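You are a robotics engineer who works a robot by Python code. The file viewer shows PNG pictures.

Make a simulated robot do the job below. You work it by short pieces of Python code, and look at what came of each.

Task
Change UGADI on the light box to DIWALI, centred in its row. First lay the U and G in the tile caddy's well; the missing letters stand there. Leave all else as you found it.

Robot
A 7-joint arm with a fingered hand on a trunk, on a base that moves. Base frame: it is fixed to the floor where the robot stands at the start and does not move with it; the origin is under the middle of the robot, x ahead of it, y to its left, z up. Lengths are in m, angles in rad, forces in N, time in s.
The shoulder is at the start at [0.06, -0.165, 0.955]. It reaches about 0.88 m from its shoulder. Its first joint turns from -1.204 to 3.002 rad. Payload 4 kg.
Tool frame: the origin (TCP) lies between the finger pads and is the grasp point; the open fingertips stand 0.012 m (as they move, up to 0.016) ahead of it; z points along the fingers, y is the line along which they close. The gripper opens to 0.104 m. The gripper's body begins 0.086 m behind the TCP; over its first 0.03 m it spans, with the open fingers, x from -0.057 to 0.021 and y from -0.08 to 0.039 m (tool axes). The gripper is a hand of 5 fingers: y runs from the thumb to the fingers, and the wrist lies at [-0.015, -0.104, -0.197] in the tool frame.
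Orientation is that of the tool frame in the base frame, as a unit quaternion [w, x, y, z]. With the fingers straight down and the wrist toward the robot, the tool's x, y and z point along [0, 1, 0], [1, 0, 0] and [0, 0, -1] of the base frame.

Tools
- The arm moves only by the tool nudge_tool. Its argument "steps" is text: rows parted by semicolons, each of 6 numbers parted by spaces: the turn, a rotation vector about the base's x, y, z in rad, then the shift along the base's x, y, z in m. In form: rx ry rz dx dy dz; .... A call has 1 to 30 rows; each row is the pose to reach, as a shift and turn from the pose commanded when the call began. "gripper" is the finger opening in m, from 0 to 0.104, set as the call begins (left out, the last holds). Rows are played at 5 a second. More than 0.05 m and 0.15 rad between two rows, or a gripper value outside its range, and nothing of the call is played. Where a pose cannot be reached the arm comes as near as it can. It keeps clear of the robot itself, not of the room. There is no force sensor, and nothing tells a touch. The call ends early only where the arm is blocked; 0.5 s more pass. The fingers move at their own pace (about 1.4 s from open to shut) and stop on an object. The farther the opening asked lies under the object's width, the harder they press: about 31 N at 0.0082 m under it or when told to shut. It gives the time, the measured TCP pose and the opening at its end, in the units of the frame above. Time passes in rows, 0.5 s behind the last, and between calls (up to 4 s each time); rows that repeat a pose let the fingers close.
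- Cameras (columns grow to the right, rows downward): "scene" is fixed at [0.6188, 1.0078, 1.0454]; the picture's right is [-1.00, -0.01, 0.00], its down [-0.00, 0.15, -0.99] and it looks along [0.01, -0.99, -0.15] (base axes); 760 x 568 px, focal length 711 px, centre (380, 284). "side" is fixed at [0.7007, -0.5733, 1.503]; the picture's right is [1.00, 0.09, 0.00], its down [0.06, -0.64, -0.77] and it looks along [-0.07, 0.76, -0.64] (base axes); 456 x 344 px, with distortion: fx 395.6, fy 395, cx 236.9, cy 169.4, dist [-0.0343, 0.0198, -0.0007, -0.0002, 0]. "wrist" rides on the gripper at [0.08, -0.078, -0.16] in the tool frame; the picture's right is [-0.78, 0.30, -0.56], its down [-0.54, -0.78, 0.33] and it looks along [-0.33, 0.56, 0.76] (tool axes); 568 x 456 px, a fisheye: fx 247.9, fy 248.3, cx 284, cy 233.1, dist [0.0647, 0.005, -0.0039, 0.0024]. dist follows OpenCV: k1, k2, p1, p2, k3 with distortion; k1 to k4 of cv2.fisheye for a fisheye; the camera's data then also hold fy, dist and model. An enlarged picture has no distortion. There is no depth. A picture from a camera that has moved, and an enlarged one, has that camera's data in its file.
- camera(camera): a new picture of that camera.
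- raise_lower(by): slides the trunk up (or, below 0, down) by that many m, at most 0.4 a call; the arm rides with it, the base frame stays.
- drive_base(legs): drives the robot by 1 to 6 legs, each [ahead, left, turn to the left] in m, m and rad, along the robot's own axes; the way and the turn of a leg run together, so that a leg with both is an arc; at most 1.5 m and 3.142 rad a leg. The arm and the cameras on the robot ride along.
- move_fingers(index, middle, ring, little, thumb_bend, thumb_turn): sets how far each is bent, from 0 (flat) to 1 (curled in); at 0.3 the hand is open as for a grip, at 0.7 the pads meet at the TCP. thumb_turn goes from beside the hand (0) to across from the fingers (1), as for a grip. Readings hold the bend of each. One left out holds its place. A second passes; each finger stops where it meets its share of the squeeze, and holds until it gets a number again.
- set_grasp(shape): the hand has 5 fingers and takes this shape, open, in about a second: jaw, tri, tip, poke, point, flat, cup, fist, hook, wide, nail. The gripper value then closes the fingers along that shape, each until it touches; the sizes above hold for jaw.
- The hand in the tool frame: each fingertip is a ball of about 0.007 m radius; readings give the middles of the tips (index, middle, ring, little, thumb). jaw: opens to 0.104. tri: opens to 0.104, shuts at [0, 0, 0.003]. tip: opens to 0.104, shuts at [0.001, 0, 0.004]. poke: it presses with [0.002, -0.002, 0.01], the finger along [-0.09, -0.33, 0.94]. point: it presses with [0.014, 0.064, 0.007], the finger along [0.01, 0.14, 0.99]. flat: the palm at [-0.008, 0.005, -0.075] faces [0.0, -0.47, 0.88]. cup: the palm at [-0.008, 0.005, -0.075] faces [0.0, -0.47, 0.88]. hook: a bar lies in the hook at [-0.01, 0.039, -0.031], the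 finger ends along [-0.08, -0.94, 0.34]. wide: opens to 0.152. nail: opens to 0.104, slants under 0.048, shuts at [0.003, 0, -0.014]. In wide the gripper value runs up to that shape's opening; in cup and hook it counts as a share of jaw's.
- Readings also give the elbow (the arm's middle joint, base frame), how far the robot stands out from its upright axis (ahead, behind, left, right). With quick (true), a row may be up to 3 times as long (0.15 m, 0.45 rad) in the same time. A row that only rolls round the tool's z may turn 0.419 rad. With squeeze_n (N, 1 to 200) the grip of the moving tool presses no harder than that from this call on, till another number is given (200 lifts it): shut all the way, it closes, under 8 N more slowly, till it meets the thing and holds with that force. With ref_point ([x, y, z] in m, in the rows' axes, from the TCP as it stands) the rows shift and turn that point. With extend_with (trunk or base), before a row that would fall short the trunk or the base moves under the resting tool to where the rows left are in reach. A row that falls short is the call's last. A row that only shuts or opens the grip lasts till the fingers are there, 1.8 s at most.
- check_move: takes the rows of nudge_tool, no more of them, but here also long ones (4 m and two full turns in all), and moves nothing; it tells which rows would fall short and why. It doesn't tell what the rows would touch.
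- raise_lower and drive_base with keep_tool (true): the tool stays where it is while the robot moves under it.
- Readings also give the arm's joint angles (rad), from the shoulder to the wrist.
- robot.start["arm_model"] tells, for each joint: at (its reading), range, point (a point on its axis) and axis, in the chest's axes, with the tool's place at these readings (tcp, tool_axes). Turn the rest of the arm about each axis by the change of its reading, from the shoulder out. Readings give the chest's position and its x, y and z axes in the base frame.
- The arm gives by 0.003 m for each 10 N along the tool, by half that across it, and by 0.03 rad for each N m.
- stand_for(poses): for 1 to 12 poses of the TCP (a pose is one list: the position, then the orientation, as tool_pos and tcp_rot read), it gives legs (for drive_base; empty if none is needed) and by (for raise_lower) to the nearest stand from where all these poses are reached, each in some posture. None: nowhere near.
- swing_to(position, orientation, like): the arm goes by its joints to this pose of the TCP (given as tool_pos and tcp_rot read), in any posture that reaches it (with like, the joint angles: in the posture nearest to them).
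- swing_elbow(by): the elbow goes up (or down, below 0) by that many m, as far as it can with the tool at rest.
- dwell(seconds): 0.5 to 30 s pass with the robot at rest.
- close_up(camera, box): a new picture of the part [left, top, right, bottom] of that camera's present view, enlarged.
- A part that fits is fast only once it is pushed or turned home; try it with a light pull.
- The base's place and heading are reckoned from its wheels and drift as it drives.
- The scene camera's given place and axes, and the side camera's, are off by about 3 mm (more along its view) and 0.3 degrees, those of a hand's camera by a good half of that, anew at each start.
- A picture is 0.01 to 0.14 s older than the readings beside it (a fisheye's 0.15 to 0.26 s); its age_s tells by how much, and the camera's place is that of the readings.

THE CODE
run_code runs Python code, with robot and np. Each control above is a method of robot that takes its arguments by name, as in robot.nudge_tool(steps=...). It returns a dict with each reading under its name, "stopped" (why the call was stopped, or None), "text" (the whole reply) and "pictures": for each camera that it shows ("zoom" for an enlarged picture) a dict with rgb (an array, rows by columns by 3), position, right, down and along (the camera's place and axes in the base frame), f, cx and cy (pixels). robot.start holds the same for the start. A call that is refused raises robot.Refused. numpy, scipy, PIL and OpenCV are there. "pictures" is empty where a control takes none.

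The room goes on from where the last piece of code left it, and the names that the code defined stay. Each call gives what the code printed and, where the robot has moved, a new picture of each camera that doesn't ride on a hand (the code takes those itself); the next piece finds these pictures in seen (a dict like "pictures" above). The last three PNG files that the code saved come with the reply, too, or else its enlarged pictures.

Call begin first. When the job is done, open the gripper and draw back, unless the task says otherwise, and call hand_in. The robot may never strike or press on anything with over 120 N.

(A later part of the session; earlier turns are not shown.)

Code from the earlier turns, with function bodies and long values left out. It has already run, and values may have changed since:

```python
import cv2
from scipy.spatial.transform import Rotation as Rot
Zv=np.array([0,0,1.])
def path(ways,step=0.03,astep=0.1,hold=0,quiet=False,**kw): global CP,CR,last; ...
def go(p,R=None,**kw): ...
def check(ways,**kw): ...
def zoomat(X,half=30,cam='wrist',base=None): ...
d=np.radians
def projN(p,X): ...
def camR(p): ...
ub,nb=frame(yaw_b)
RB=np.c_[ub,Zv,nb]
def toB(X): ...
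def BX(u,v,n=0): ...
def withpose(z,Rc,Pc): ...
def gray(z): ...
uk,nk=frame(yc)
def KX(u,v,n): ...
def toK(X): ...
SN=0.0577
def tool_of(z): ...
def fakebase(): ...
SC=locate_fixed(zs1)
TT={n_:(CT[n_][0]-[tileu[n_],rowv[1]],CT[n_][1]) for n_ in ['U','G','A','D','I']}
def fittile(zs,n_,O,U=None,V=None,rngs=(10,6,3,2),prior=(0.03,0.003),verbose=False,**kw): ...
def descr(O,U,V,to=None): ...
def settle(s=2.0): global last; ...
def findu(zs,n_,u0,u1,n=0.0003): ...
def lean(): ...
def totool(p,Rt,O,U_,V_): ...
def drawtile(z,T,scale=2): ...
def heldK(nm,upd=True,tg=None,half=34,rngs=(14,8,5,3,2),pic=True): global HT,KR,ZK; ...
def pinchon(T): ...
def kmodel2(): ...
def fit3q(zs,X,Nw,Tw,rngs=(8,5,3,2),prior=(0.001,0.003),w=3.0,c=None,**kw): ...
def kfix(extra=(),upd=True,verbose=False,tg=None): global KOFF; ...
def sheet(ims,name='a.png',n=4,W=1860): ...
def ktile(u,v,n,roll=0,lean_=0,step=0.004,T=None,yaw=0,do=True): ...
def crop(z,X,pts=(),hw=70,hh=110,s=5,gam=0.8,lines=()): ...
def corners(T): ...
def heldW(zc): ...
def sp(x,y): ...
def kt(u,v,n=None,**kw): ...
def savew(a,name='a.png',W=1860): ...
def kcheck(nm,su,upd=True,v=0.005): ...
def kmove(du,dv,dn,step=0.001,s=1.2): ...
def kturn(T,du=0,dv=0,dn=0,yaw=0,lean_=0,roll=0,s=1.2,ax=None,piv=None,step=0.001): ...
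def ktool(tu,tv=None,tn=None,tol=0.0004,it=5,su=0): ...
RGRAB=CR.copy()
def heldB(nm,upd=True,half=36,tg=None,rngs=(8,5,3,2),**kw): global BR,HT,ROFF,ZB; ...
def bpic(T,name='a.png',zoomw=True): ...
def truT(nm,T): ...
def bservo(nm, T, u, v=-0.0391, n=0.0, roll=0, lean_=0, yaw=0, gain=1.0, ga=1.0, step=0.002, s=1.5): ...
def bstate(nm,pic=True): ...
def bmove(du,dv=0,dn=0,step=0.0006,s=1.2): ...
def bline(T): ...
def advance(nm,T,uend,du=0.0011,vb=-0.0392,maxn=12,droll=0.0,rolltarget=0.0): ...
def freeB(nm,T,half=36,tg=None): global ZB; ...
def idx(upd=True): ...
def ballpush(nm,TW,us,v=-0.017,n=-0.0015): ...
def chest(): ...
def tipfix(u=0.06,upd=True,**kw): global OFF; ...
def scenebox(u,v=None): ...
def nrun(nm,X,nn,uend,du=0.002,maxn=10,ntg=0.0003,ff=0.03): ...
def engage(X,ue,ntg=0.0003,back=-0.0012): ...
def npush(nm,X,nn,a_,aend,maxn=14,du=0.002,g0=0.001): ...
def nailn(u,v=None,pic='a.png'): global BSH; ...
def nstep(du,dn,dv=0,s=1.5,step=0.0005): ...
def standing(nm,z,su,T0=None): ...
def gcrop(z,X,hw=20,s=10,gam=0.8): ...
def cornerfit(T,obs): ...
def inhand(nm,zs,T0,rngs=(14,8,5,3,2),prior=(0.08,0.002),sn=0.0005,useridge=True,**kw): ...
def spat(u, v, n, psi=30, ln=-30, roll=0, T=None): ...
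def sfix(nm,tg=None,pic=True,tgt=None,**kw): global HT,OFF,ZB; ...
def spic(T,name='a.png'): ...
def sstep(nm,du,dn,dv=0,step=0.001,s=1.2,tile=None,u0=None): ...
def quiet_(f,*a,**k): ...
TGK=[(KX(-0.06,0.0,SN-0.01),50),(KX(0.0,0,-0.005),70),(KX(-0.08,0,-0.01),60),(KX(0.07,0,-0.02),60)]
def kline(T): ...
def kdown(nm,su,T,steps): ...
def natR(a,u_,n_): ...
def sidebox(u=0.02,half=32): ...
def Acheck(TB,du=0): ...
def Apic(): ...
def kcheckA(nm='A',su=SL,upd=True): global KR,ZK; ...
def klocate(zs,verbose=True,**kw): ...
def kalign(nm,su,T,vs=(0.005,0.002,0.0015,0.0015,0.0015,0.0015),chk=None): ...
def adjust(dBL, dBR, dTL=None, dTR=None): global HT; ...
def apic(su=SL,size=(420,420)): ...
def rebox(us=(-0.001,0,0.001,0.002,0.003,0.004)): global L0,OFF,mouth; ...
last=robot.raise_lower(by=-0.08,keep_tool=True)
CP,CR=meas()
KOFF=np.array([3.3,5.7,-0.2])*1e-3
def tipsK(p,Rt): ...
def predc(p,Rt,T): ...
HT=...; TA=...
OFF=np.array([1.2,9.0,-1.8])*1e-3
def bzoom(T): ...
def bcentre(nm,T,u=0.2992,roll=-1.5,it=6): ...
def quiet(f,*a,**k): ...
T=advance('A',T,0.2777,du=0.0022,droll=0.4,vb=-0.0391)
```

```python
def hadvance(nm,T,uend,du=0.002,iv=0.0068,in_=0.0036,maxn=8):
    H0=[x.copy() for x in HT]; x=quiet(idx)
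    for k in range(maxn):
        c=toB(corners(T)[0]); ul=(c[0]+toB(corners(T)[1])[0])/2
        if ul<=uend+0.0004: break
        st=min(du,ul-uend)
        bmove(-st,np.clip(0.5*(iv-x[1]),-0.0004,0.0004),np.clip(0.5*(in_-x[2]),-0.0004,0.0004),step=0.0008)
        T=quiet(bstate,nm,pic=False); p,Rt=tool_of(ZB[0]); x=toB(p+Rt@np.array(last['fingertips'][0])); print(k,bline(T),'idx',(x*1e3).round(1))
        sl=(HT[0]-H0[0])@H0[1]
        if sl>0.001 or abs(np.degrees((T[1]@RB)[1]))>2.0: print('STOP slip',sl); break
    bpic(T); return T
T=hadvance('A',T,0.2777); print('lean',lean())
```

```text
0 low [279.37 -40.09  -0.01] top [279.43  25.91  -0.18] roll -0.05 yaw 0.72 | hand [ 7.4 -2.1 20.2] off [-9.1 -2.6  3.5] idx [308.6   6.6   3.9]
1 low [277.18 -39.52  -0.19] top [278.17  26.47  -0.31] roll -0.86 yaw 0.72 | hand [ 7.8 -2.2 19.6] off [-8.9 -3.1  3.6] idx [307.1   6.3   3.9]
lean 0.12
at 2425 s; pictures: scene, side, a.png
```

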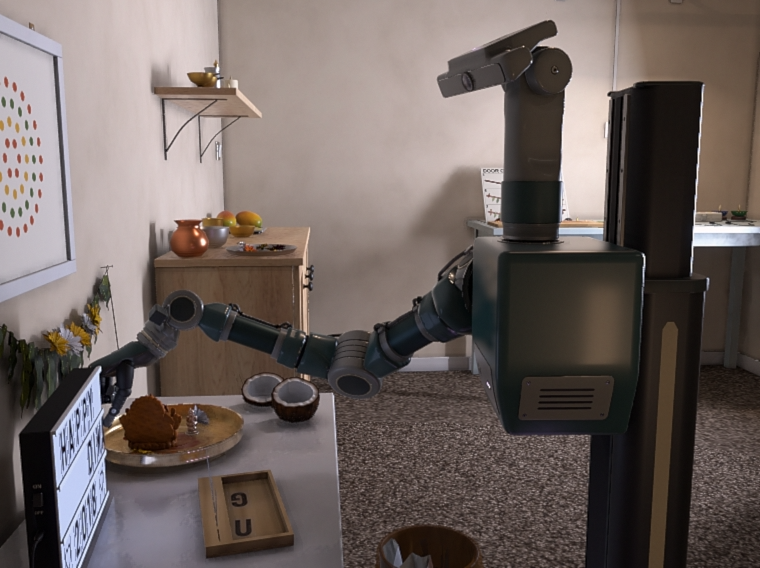

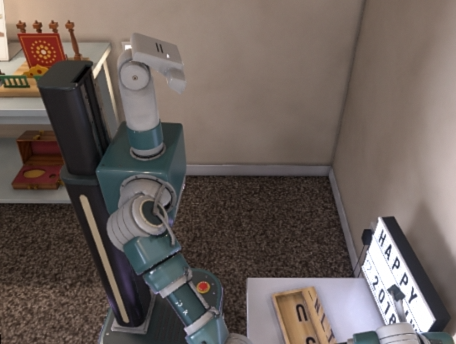

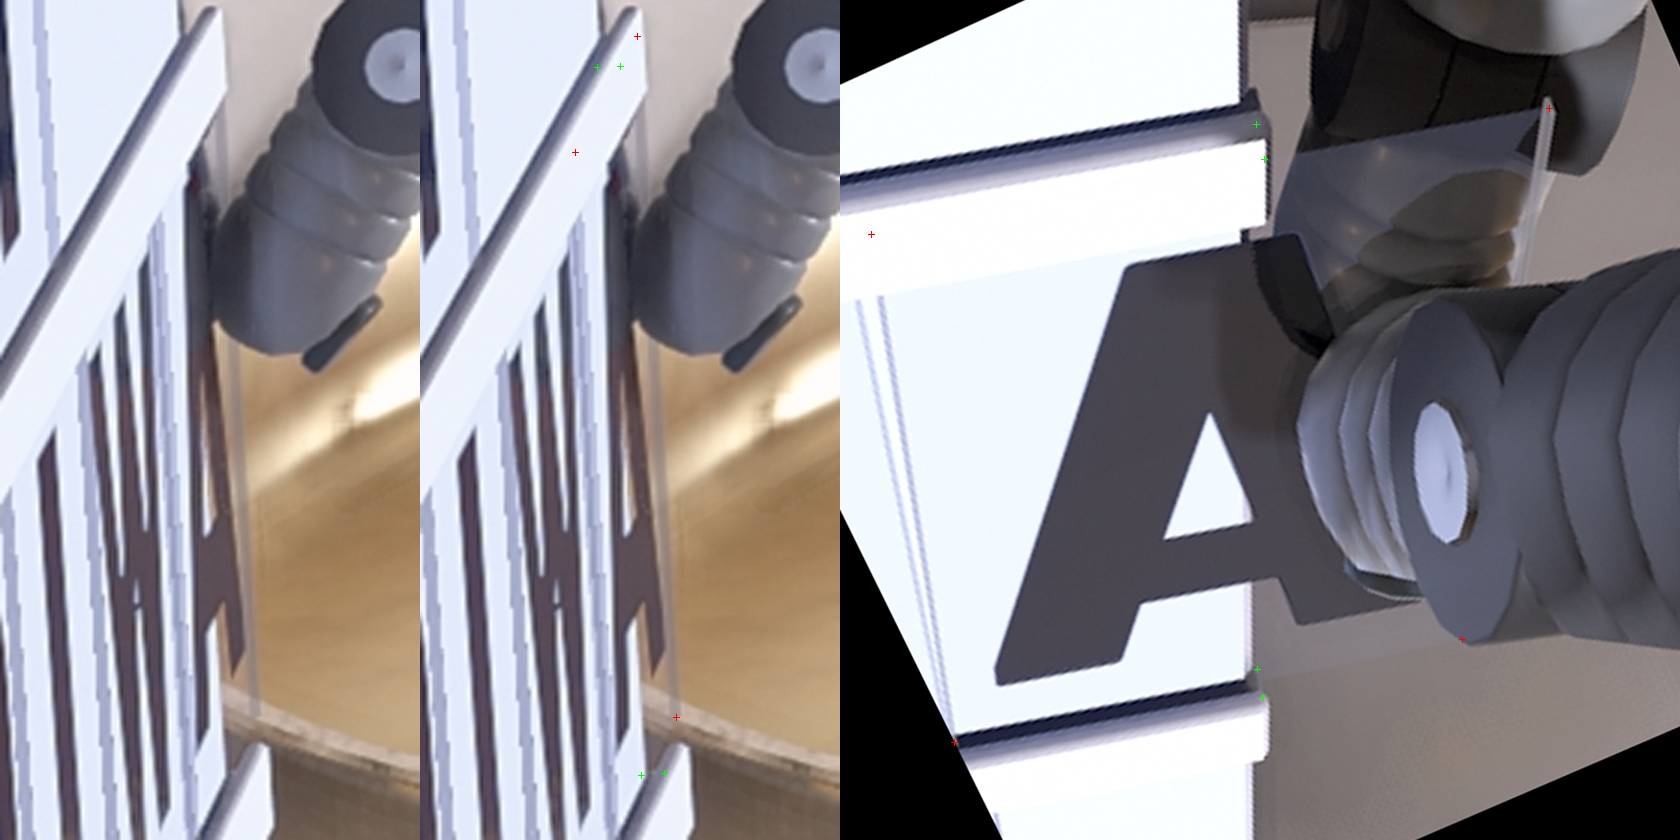

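```python
def letgo(nm,T):
    go(CP,CR,gripper=0.010,quiet=True); settle(1.0)
    TW=freeB(nm,T); x=idx()
    bmove(0.020,step=0.002,s=0.5); TW=freeB(nm,TW); x=idx()
    bmove(0,-0.017-x[1],-0.0015-x[2],step=0.003,s=1.0); x=idx()
    bmove(0.3215-x[0],-0.017-x[1],-0.0015-x[2],step=0.002,s=1.2); x=idx(); TW=freeB(nm,TW); print('lean',lean()); bpic(truT(nm,TW)); return TW
TW=letgo('A',T)
```

```text
fit n 2194/2392 rms 0.26 [ 1.03  0.15 -0.21 -0.79  1.01 -1.76] sd [0.08 0.06 0.08 0.01 0.02 0.02]
pinch [307.32   5.09  -1.42] off [-9.  -3.5  3.6] index [308.3   6.4  10.5] thumb [305.4   5.2 -14.1] rot [-5.  3. -5.]
  free A c [294.1   -6.92  -0.77] roll -0.06 yaw -3.23 lean -0.10 150 151
  index [308.35   6.41  10.49] thumb [305.5   5.2 -14.1] off [-8.9 -3.5  3.6]
fit n 2433/2652 rms 0.26 [-1.37 -1.66  0.84  0.61 -0.19 -0.72] sd [0.1  0.07 0.07 0.01 0.02 0.03]
pinch [327.54   6.53  -1.86] off [-8.7 -2.   3.2] index [328.5   7.8  10.1] thumb [325.7   6.6 -14.6] rot [-5.  4. -5.]
  free A c [294.07  -6.47  -0.97] roll -0.07 yaw -3.28 lean -0.12 181 182
  index [328.6    7.9    9.98] thumb [325.7   6.7 -14.7] off [-8.7 -2.   3.1]
  index [328.34 -16.36  -1.01] thumb [325.4 -17.6 -25.7] off [-9.  -1.3  3.6]
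  index [321.61 -16.72  -1.42] thumb [318.7 -18.  -26.1] off [-8.8 -1.1  3.7]
fit n 1837/1965 rms 0.25 [-0.99 -1.02  2.06  0.98  0.8   0.11] sd [0.09 0.08 0.08 0.01 0.02 0.02]
pinch [320.59 -18.03 -13.34] off [-8.8 -1.1  3.7] index [321.6 -16.7  -1.4] thumb [318.7 -18.  -26.1] rot [-5.  3. -5.]
  free A c [294.16  -6.44  -1.19] roll -0.07 yaw -3.30 lean -0.10 182 182
lean 0.11
at 2437 s; pictures: scene, side, a.png
```

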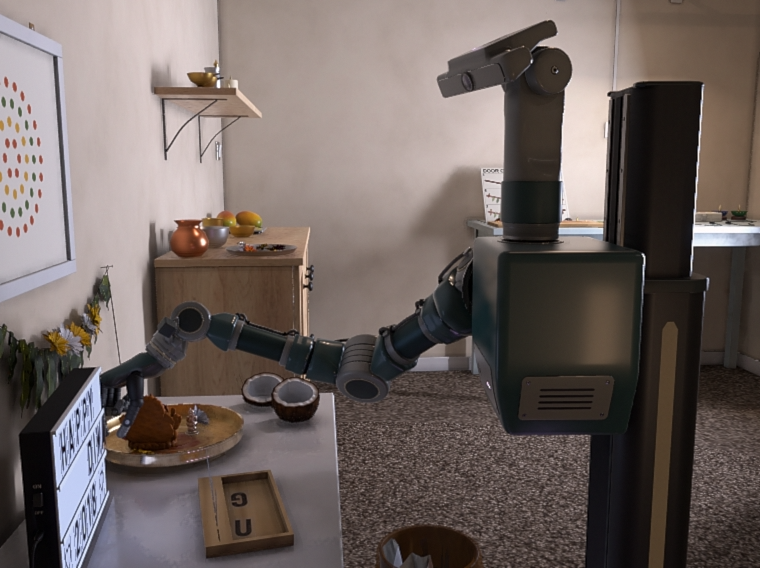

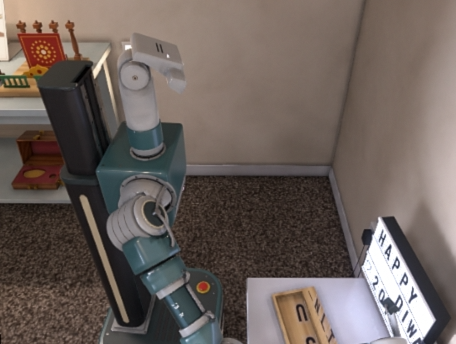

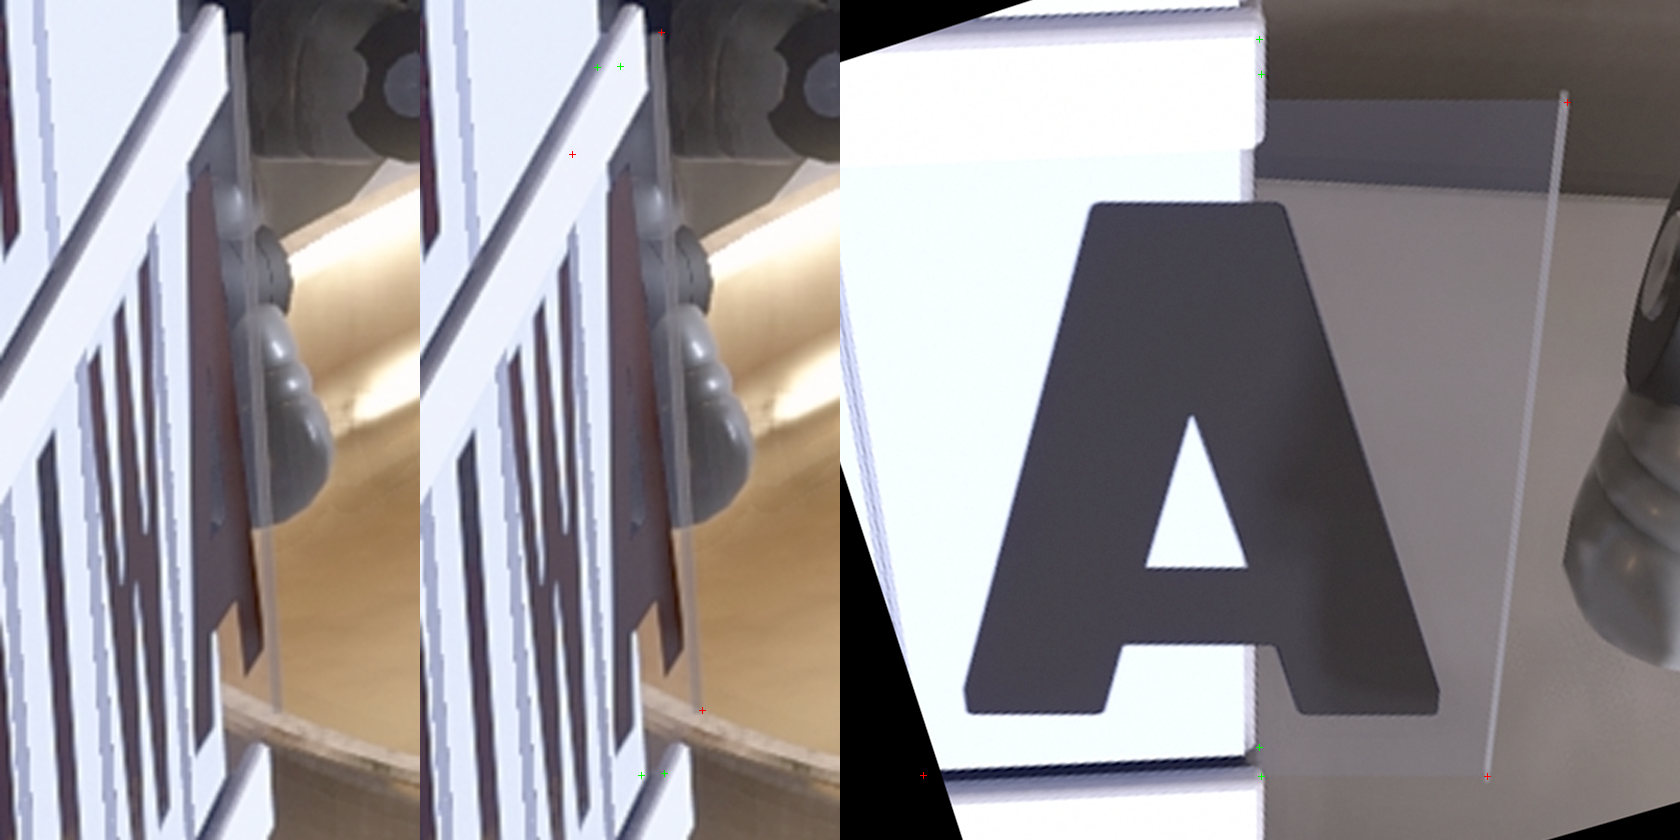

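```python
def rowstate(names,guess):
    zs=[withpose(zoomat(BX(u,-0.007,0)-OFF,half=48,base=fakebase()),camR(ZB[0]),ZB[0]['position']) for u in (0.27,0.21,0.15,0.10)]
    out=[]
    for nm,u in zip(names,guess):
        u_,s_=findu(zs,nm,u-0.008,u+0.008)
        try:
            O,U_,V_,inf=fittile(zs,nm,BX(u_,-0.007,0.0),rngs=(6,3,2),prior=(0.02,0.0005)); print('  ',nm,descr(O,U_,V_),inf['n'],inf['of']); out.append(toB(O)[0])
        except Exception as e: print(nm,e); out.append(u)
    return out,zs
TW=ballpush('A',TW,[0.316,0.312],n=-0.002)
a=toB(TW[0])[0]; us,zs=rowstate('DIW',[min(0.1994,a-0.102),a-0.068,a-0.034])
```

```text
index [321.61 -16.72  -1.42] thumb [318.7 -18.  -26.1] off [-8.8 -1.1  3.7]
  index [316.24 -18.03  -2.4 ] thumb [313.4 -19.3 -27. ] off [-8.6 -2.2  3. ]
    A c [291.9   -6.68  -0.86] roll -0.07 yaw -3.10 lean -0.13 gap ball-edge 7.34 lean 0.12
  index [311.78 -17.47  -2.2 ] thumb [308.9 -18.7 -26.8] off [-8.8 -2.2  3. ]
    A c [287.39  -6.54  -0.85] roll -0.02 yaw -2.58 lean -0.11 gap ball-edge 7.40 lean 0.11
   D c [184.52  -6.34  -0.33] roll 0.12 yaw -0.25 lean 0.03 416 416
   I c [218.62  -6.91   0.  ] roll -0.13 yaw 0.04 lean -0.03 121 121
   W c [253.21  -7.02   0.13] roll 0.43 yaw -0.14 lean -0.12 291 327
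at 2441 s; pictures: scene, side, a.png
```

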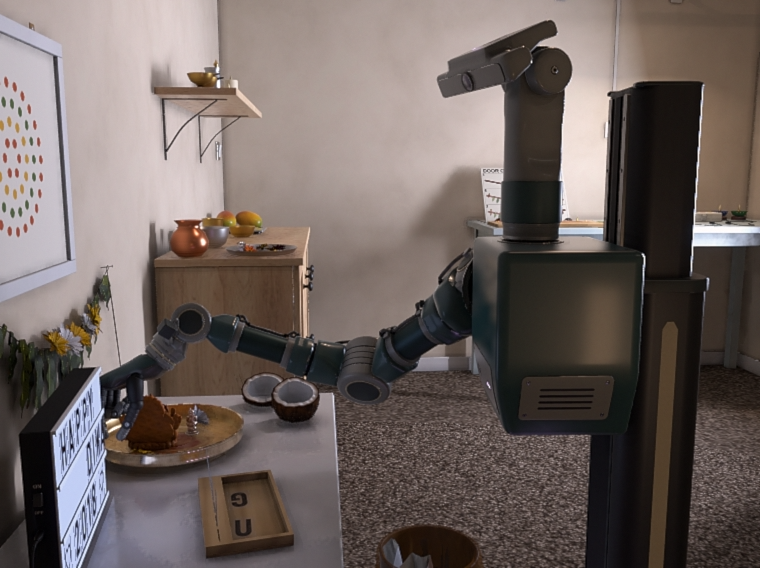

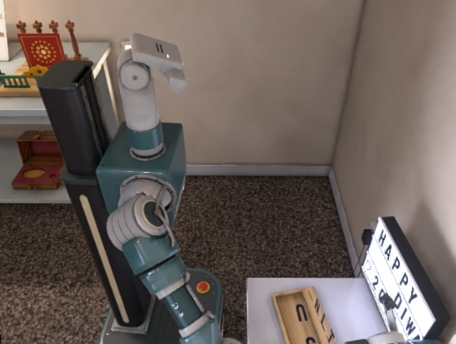

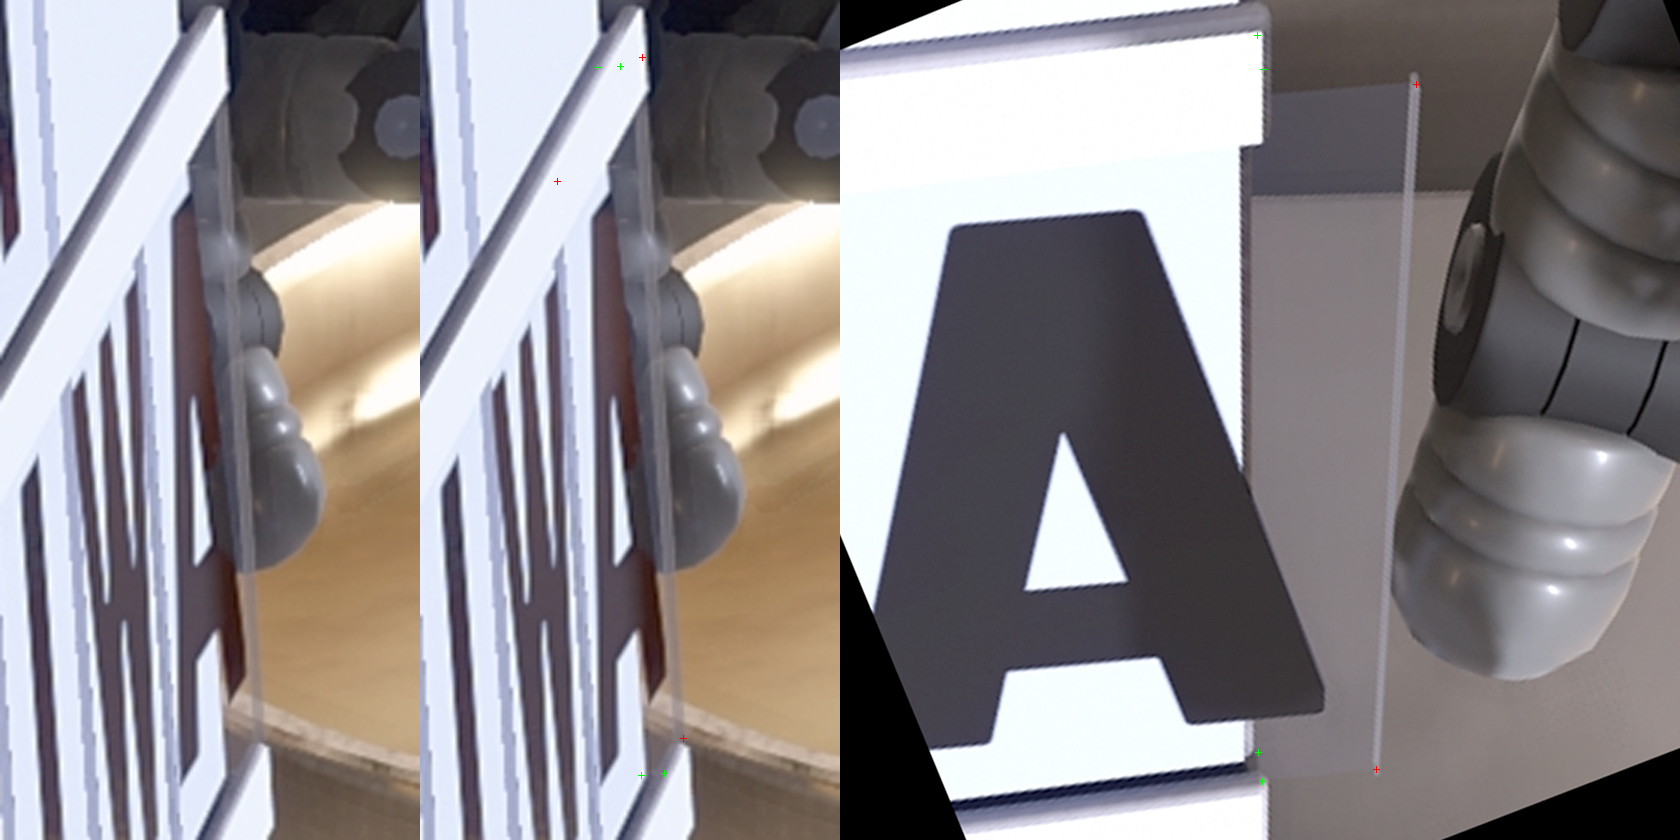

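```python
TW=ballpush('A',TW,[0.308,0.306,0.3052],n=-0.002)
a=toB(TW[0])[0]; us,zs=rowstate('DIW',[a-0.102,a-0.068,a-0.034])
```

```text
index [311.77 -17.48  -2.18] thumb [308.9 -18.7 -26.8] off [-8.8 -2.2  3. ]
  index [307.87 -16.38  -2.08] thumb [305.  -17.6 -26.7] off [-9.  -1.3  3. ]
    A c [283.33  -6.69  -0.64] roll -0.04 yaw -2.25 lean -0.06 gap ball-edge 7.53 lean 0.12
  index [306.52 -16.35  -2.04] thumb [303.6 -17.6 -26.7] off [-8.5 -1.   3. ]
    A c [282.21  -6.59  -0.67] roll -0.04 yaw -2.14 lean -0.05 gap ball-edge 7.31 lean 0.11
  index [305.78 -17.15  -2.62] thumb [302.9 -18.4 -27.3] off [-7.9 -1.5  2.4]
    A c [281.3   -6.73  -0.6 ] roll -0.04 yaw -1.99 lean -0.05 gap ball-edge 7.48 lean 0.1
   D c [178.44  -6.32  -0.32] roll 0.12 yaw -0.22 lean 0.01 411 411
   I c [212.55  -6.89   0.04] roll -0.11 yaw 0.00 lean -0.04 121 121
   W c [247.15  -6.96   0.06] roll 0.44 yaw -0.35 lean -0.08 320 340
at 2447 s; pictures: scene, side, a.png
```

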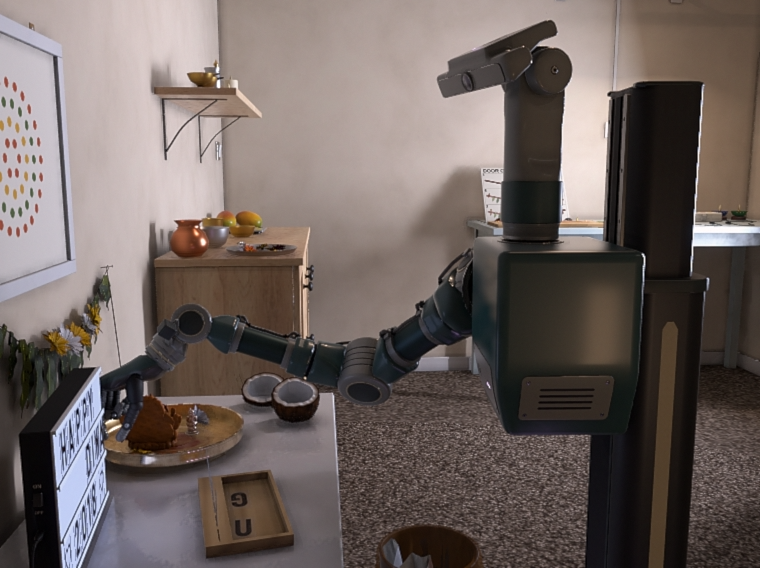

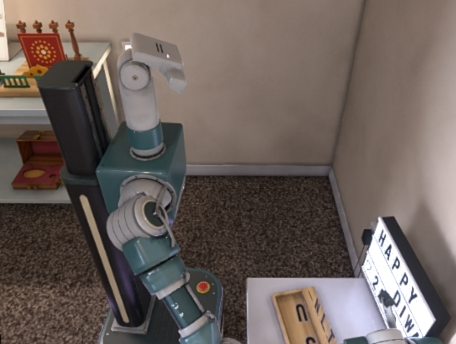

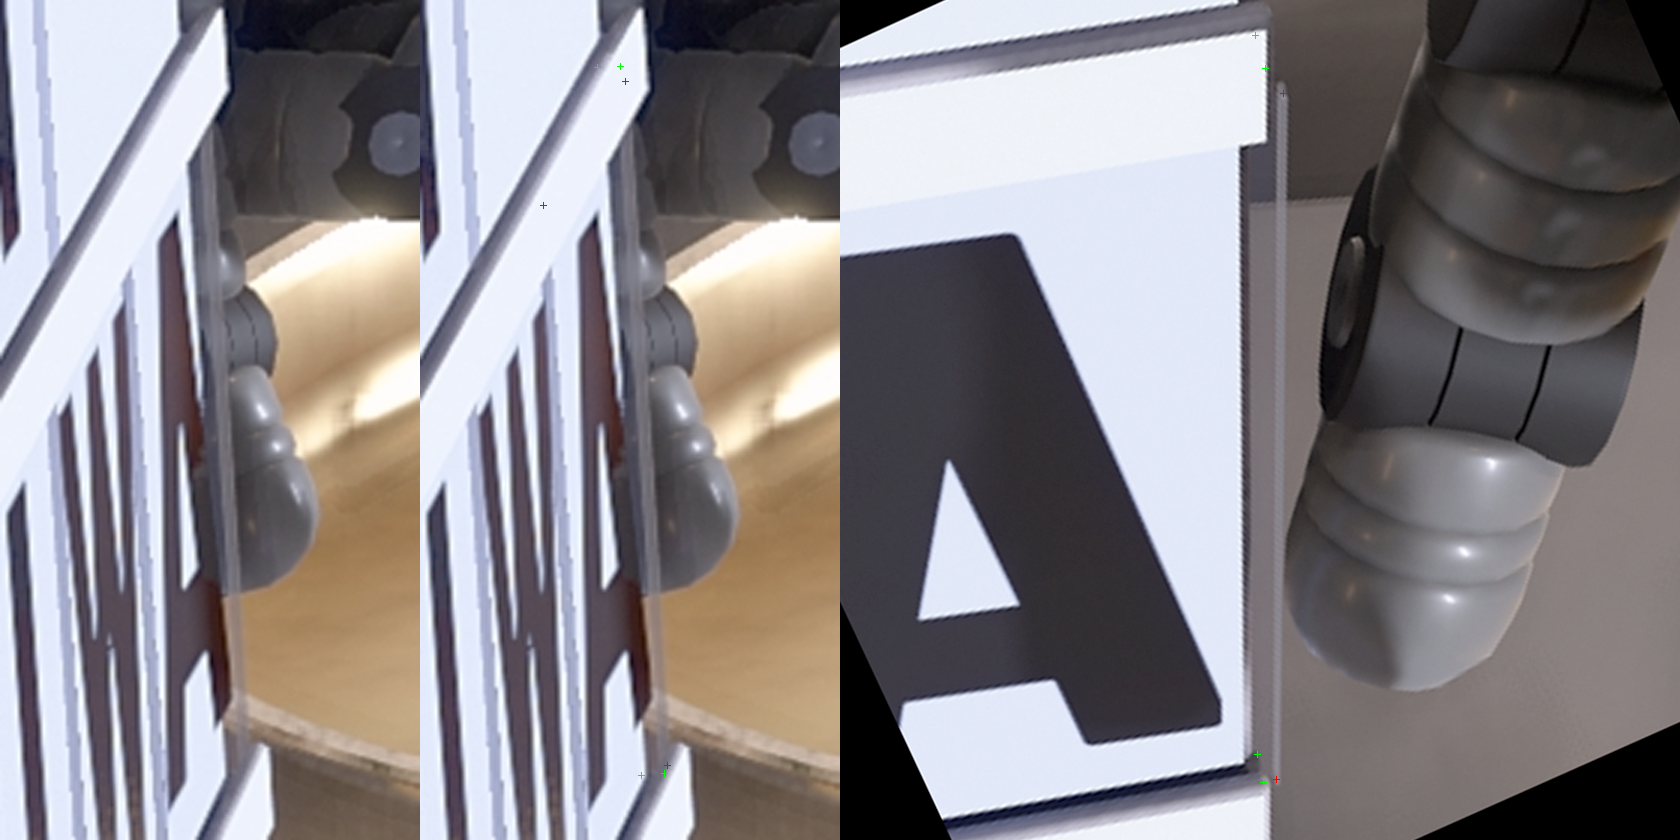

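```python
bmove(-0.0006,0,0.0006,step=0.0004,s=1.5); x=idx(); TW=freeB('A',TW); print('lean',lean()); bpic(TW);
```

```text
index [304.73 -17.01  -1.33] thumb [301.8 -18.3 -26. ] off [-8.3 -1.3  3.1]
fit n 1625/1777 rms 0.26 [ 0.04 -0.81  0.63  0.33  1.85 -0.87] sd [0.09 0.08 0.09 0.01 0.01 0.02]
pinch [303.7  -18.35 -13.22] off [-8.3 -1.4  3.2] index [304.7 -17.   -1.3] thumb [301.8 -18.3 -25.9] rot [-5.  3. -5.]
  free A c [280.44  -6.88  -0.33] roll -0.05 yaw -1.37 lean -0.09 182 182
lean 0.1
at 2450 s; pictures: scene, side, a.png
```

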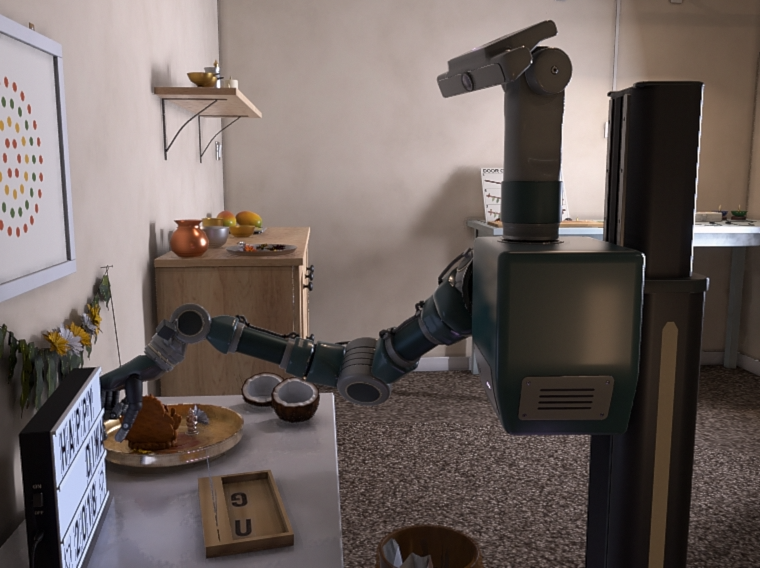

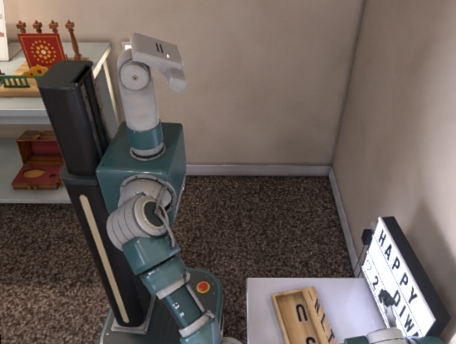

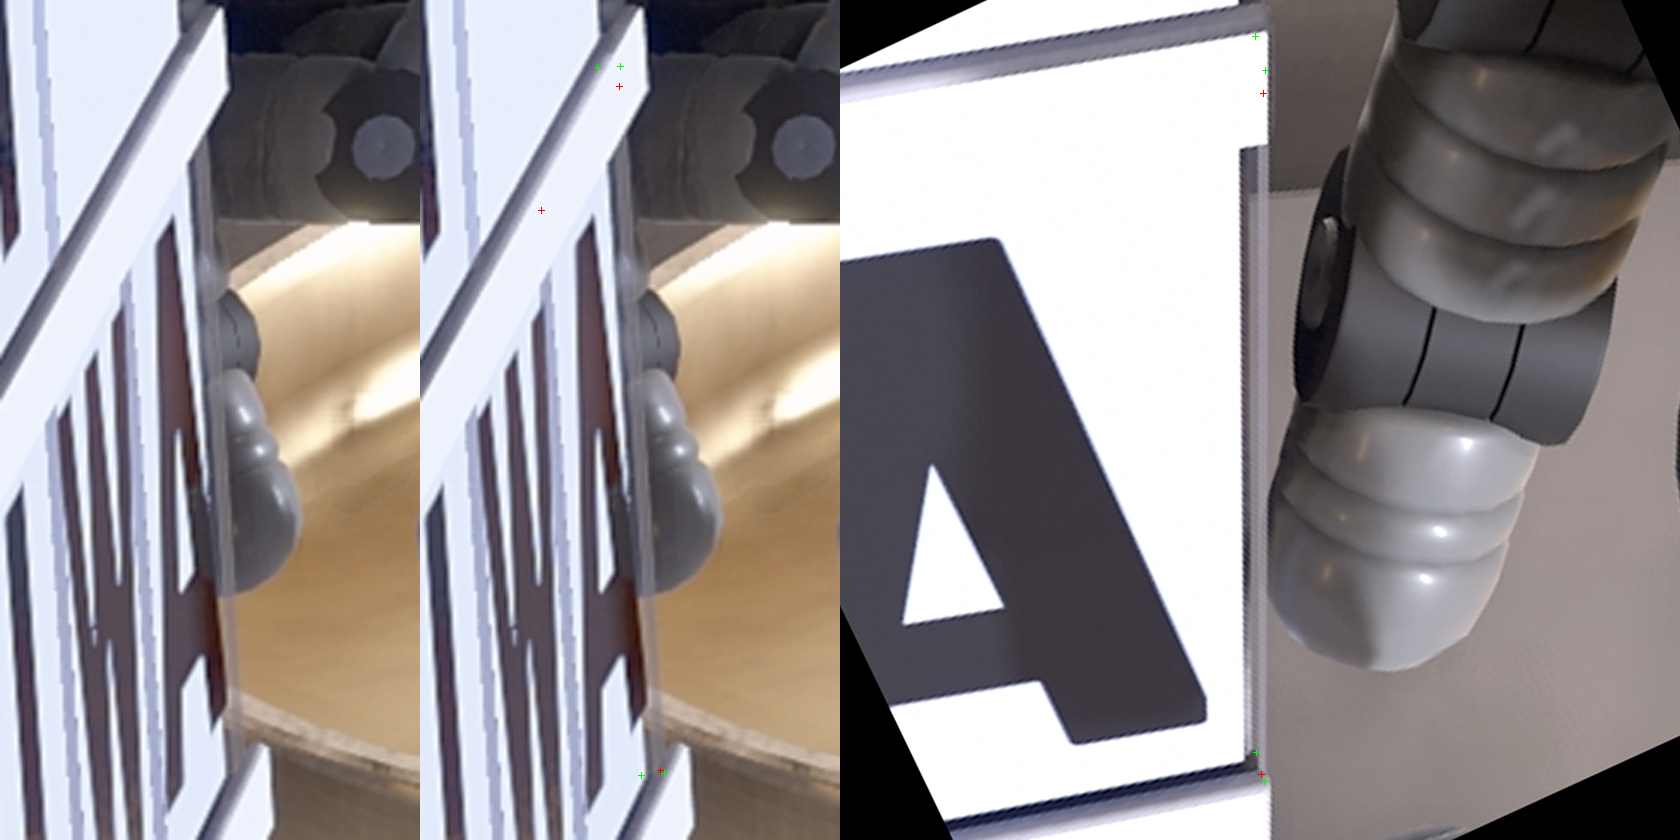

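```python
def tocaddy(su):
    bmove(0.015,0,0,step=0.003,s=0.5); bmove(0.005,0.05,-0.05,step=0.01,s=0.5)
    ways=[(KX(su+0.0157,0.14,0.058)-KOFF,RGRAB),(KX(su+0.0157,0.075,0.0575)-KOFF,RGRAB)]
    print(check(ways)[:60]); path(ways,step=0.015,astep=0.06,gripper=0.016); settle(1.0)
KOFF=np.array([1.0,8.0,-0.5])*1e-3
tocaddy(0.0)
p,Rt,zc=kfix(tg=TGK,extra=[(KX(0,0.025,SN),40)]); tipsK(p,Rt)
s=withpose(zoomat(KX(0,0.04,SN),half=64,cam='scene'),*SC); savew(np.hstack([zc[0]['rgb'],s['rgb'][:568]]))
```

```text
every row is in reach
fingertips at the last pose, as now be
at [ 0.8838 -0.0514  0.6051] err mm [-0.2  0.8  2.8] rot [ 0.001  0.001 -0.003] gap 0.0142 q [0.192, 0.815, -0.152, 2.077, 0.965, -1.183, 0.49] chest z 0.8877
tool K [15.86 78.25 57.02] rot [ 1.2  1.  -0.4] n 272 285 0.22 KOFF [0.6 7.7 2.8]
  index [15.8 75.3 71.8] thumb [12.3 74.3 42.5] gap 0.0142
at 2459 s; pictures: scene, side, a.png
```

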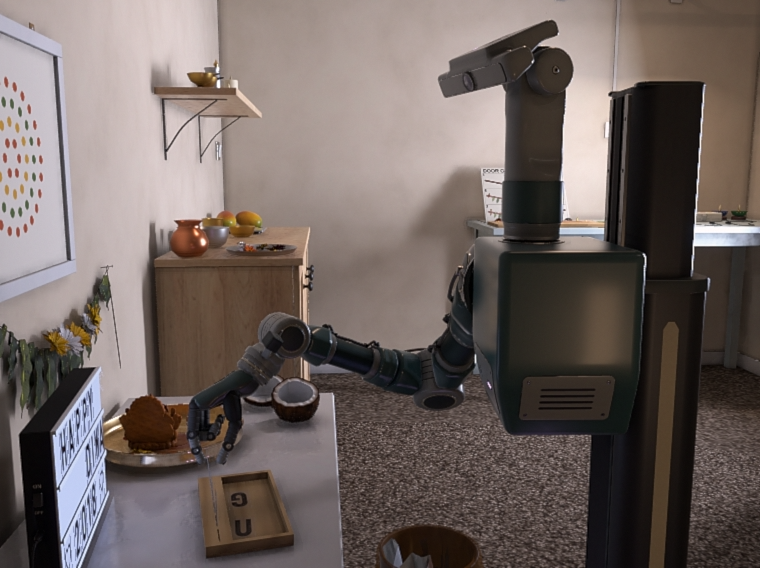

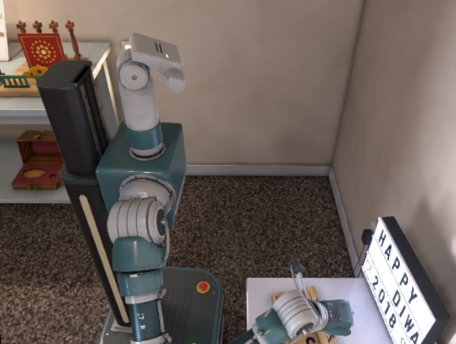

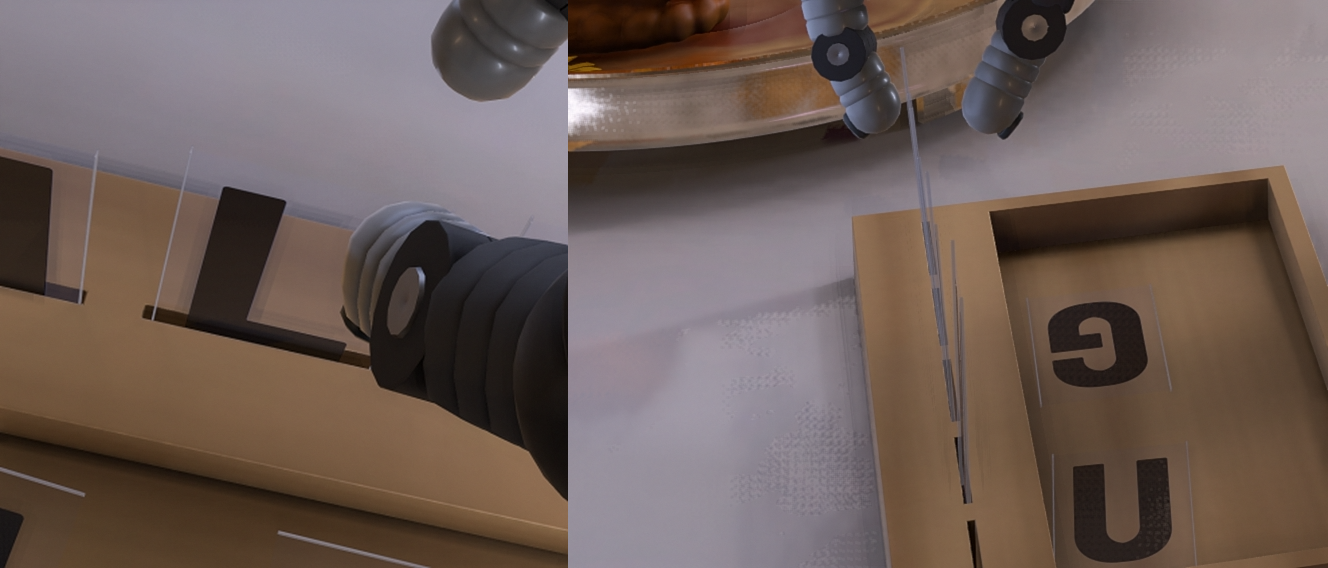

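```python
def grabalign(nm,su,cu=0.0123,it=6,vv=0.038):
    global TA,p,Rt,zc
    for k in range(it):
        p,Rt,zc=quiet(kfix,tg=TGK,extra=[(KX(su,0.025,SN),40)]); TA=standing(nm,zc[0],su); c=predc(p,Rt,TA); x=toK(p); print('  tool',(x*1e3).round(2))
        e=np.array([cu-c[:,0].mean(),vv-x[1],0.0575-x[2]])
        if abs(e[0])<0.0004 and abs(e[1])<0.0012 and abs(e[2])<0.0008: return True
        kmove(*(0.6*e),s=1.5)
    return False
x=toK(p); kmove(0.0152-x[0],0.040-x[1],0.057-x[2],step=0.003)
go(CP,CR,gripper=0.010,quiet=True); settle(0.8)
ok=grabalign('L',0.0); print(ok)
s=withpose(zoomat(KX(0,0.04,SN),half=64,cam='scene'),*SC); im=np.asarray(zc[0]['rgb']).astype(np.uint8).copy()
for q in projN(zc[0],np.array(corners(TA))): cv2.drawMarker(im,(int(q[0]),int(q[1])),(255,0,0),cv2.MARKER_CROSS,7,1)
savew(np.hstack([im,s['rgb'][:568]]))
```

```text
L c [-0.76 31.97 55.39] roll -0.02 yaw -0.44 lean 4.22 31 31
  predicted contacts [[12.3, 3.6, 7.1], [12.0, 2.7, -5.5]]
  tool [13.84 38.14 57.91]
True
at 2465 s; pictures: scene, side, a.png
```

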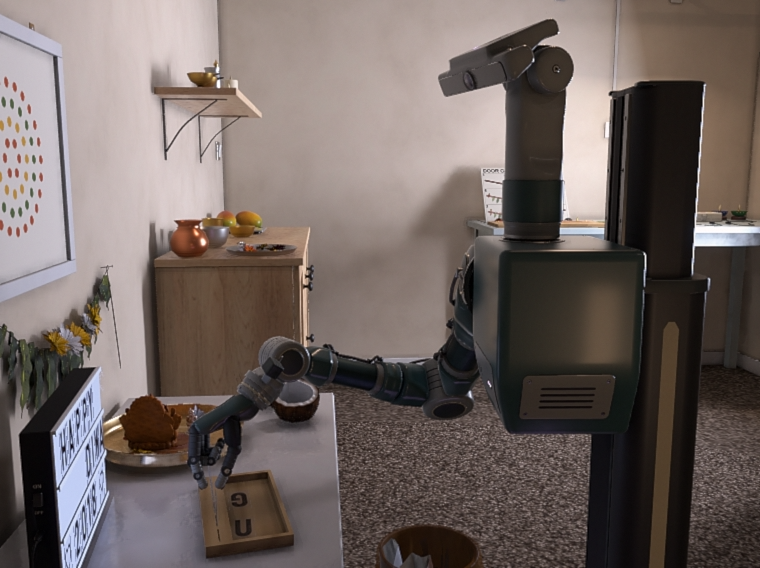

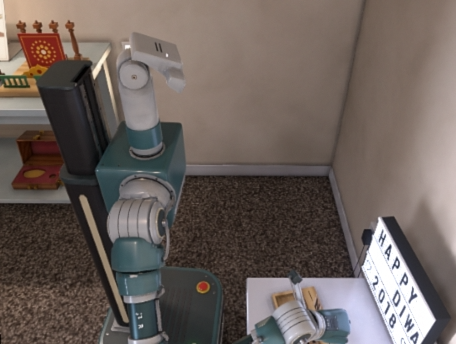

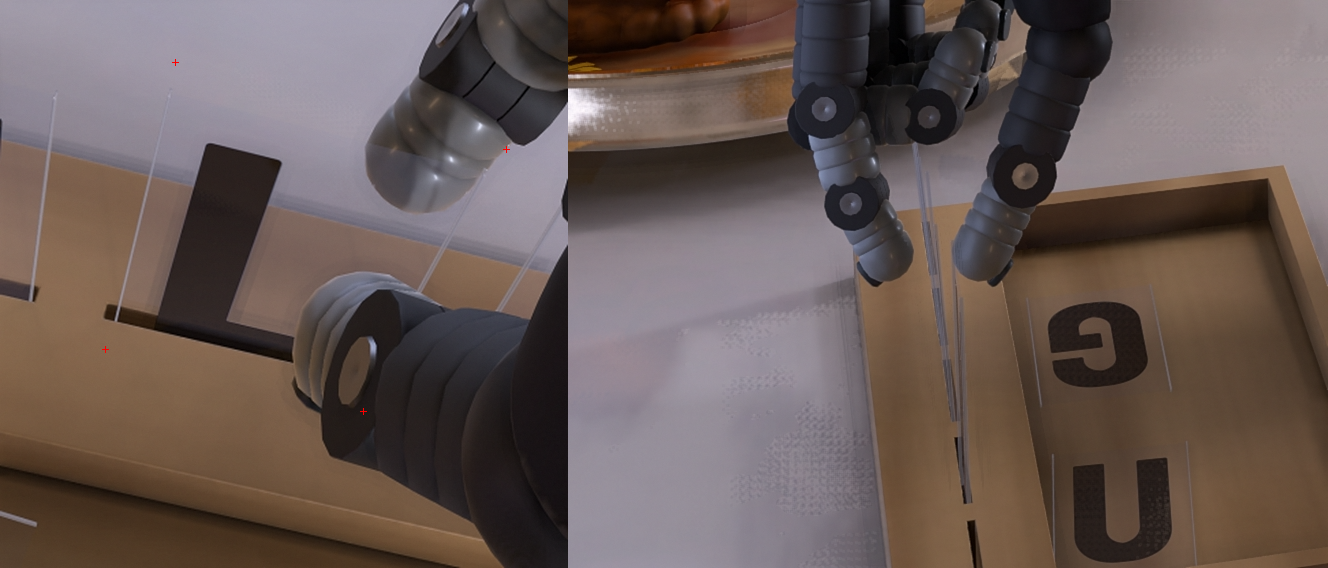

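```python
def standing(nm,z,su,T0=None,vb=-0.0122):
    P,N=TT[nm]; g=gray(z); H,W=g.shape; best_=None; keep=P[:,1]>-0.016
    for du in np.arange(-0.0016,0.00161,0.0002):
        for ln in np.arange(-5,5.01,0.25):
            V_=Rot.from_rotvec(-d(ln)*uk).as_matrix()@Zv; O=KX(su+du,-0.0065,SN)+(0.033+vb+0.0065)*V_
            X=O+P[keep,:1]*uk+P[keep,1:]*V_; Nw=N[keep,:1]*uk+N[keep,1:]*V_
            A=projN(z,X+0.0004*Nw).astype(int);B=projN(z,X-0.0004*Nw).astype(int)
            ok=(A.min(1)>=0)&(B.min(1)>=0)&(A[:,0]<W)&(B[:,0]<W)&(A[:,1]<H)&(B[:,1]<H); sc_=np.clip(g[A[ok,1],A[ok,0]]-g[B[ok,1],B[ok,0]],-20,40).sum()
            if best_ is None or sc_>best_[0]: best_=(sc_,O,V_)
    T=(best_[1],uk.copy(),best_[2]); print(nm,descr(*T,toK),'score',round(best_[0])); return T
TA=standing('L',zc[0],0.0); c=predc(p,Rt,TA)
im=np.asarray(zc[0]['rgb']).astype(np.uint8).copy()
for q in projN(zc[0],np.array(corners(TA))): cv2.drawMarker(im,(int(q[0]),int(q[1])),(255,0,0),cv2.MARKER_CROSS,7,1)
P,N=TT['L']
for q in projN(zc[0],TA[0]+P[::3,:1]*TA[1]+P[::3,1:]*TA[2]): im[int(q[1]),int(q[0])]=(0,255,0)
savew(cv2.resize(im,None,fx=2,fy=2,interpolation=cv2.INTER_NEAREST))
```

```text
L c [-0.6  20.77 59.01] roll 0.00 yaw -0.00 lean 2.75 score 5720
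  predicted contacts [[12.2, 14.5, 2.9], [11.8, 13.8, -9.7]]
at 2465 s; pictures: a.png
```

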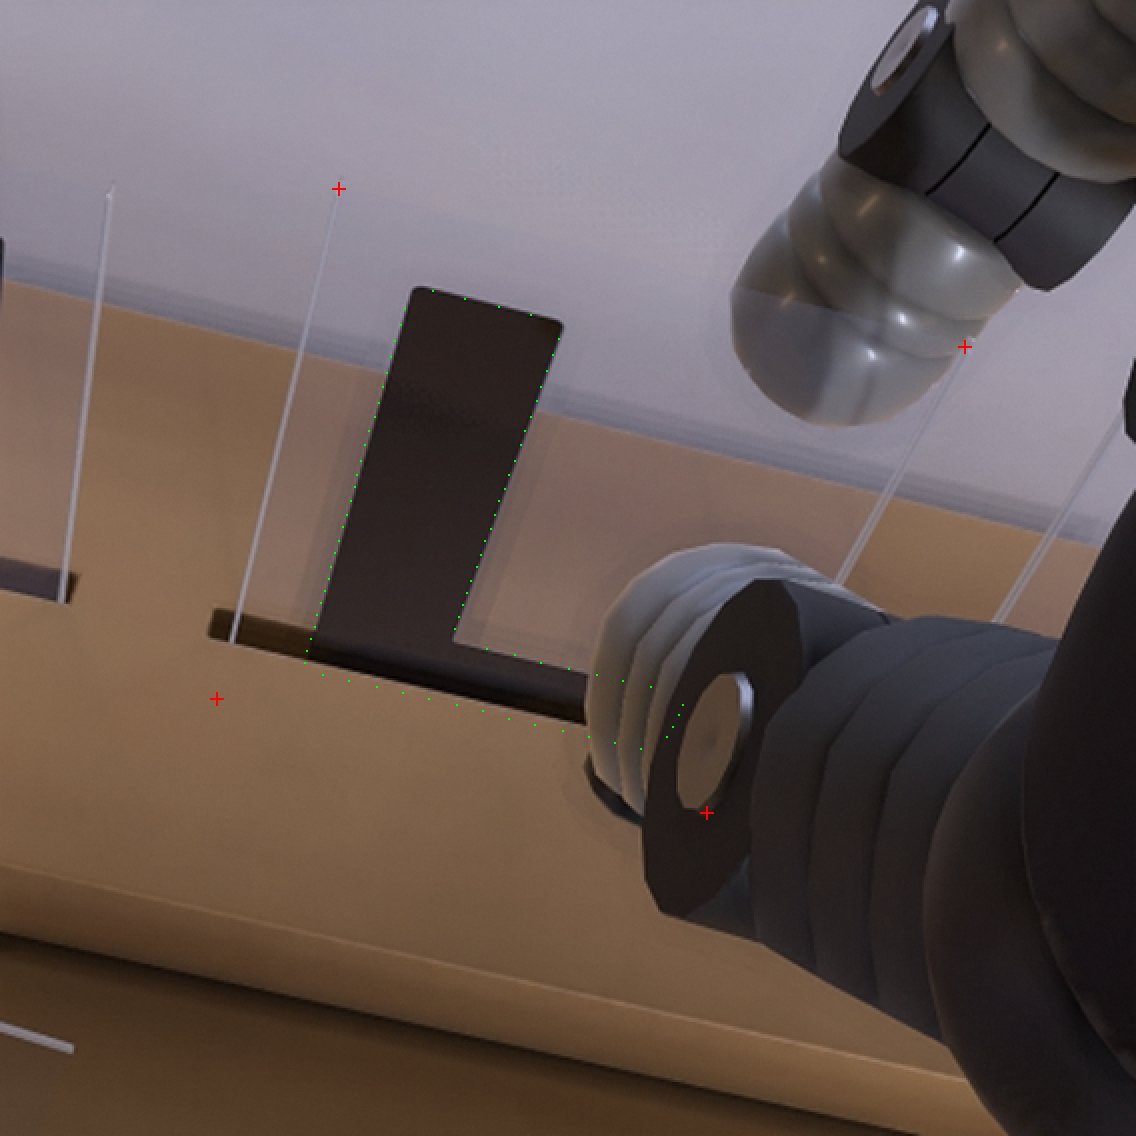

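```python
def grab(nm,su):
    global HT,TA,p,Rt,zc
    go(CP,CR,gripper=0.0,squeeze_n=3,quiet=True); settle(1.5); print(last['finger_gap'],last['fingertips'][0],last['fingertips'][4])
    p,Rt,zc=kfix(tg=TGK,extra=[(KX(su,0.025,SN),40)]); TA=standing(nm,zc[0],su); HT=totool(p,Rt,*TA); pinchon(HT)
    ln=np.degrees(TA[2]@nk); return ln
ln=grab('L',0.0)
im0=drawtile(zc[0],HT,1)
kmove(0,0.008,-np.clip(ln,-4,4)*0.0003,step=0.002); im=heldK('L',tg=TGK); pinchon(HT); savew(np.hstack([im0,im]))
```

```text
0.0 [0.0009, 0.0051, 0.0034] [0.0001, -0.0071, 0.0029]
tool K [15.37 37.66 57.75] rot [ 0.8  1.5 -0.4] n 171 181 0.15 KOFF [1.4 7.8 0.4]
L c [ 0.6  20.79 58.53] roll 0.00 yaw -0.00 lean 1.75 score 5720
  contacts on tile [array([13.5, 14.5,  4.3]), array([12.6, 13.5, -7.9])]
tool K [14.7  44.39 56.9 ] rot [ 1.2  1.  -0.7] n 184 188 0.15 KOFF [ 0.8  8.3 -0.9]
  tile c [ 0.06 25.5  58.09] roll -0.47 yaw 0.19 lean 3.38 corners [array([-17.21,  -7.3 ,  56.09]), array([16.79, -7.58, 56.2 ])] 198 203 0.27 | in hand [ 6.7 -2.3 22.9]
  contacts on tile [array([13.2, 16.7,  3.3]), array([12.3, 15.4, -8.8])]
at 2470 s; pictures: scene, side, a.png
```

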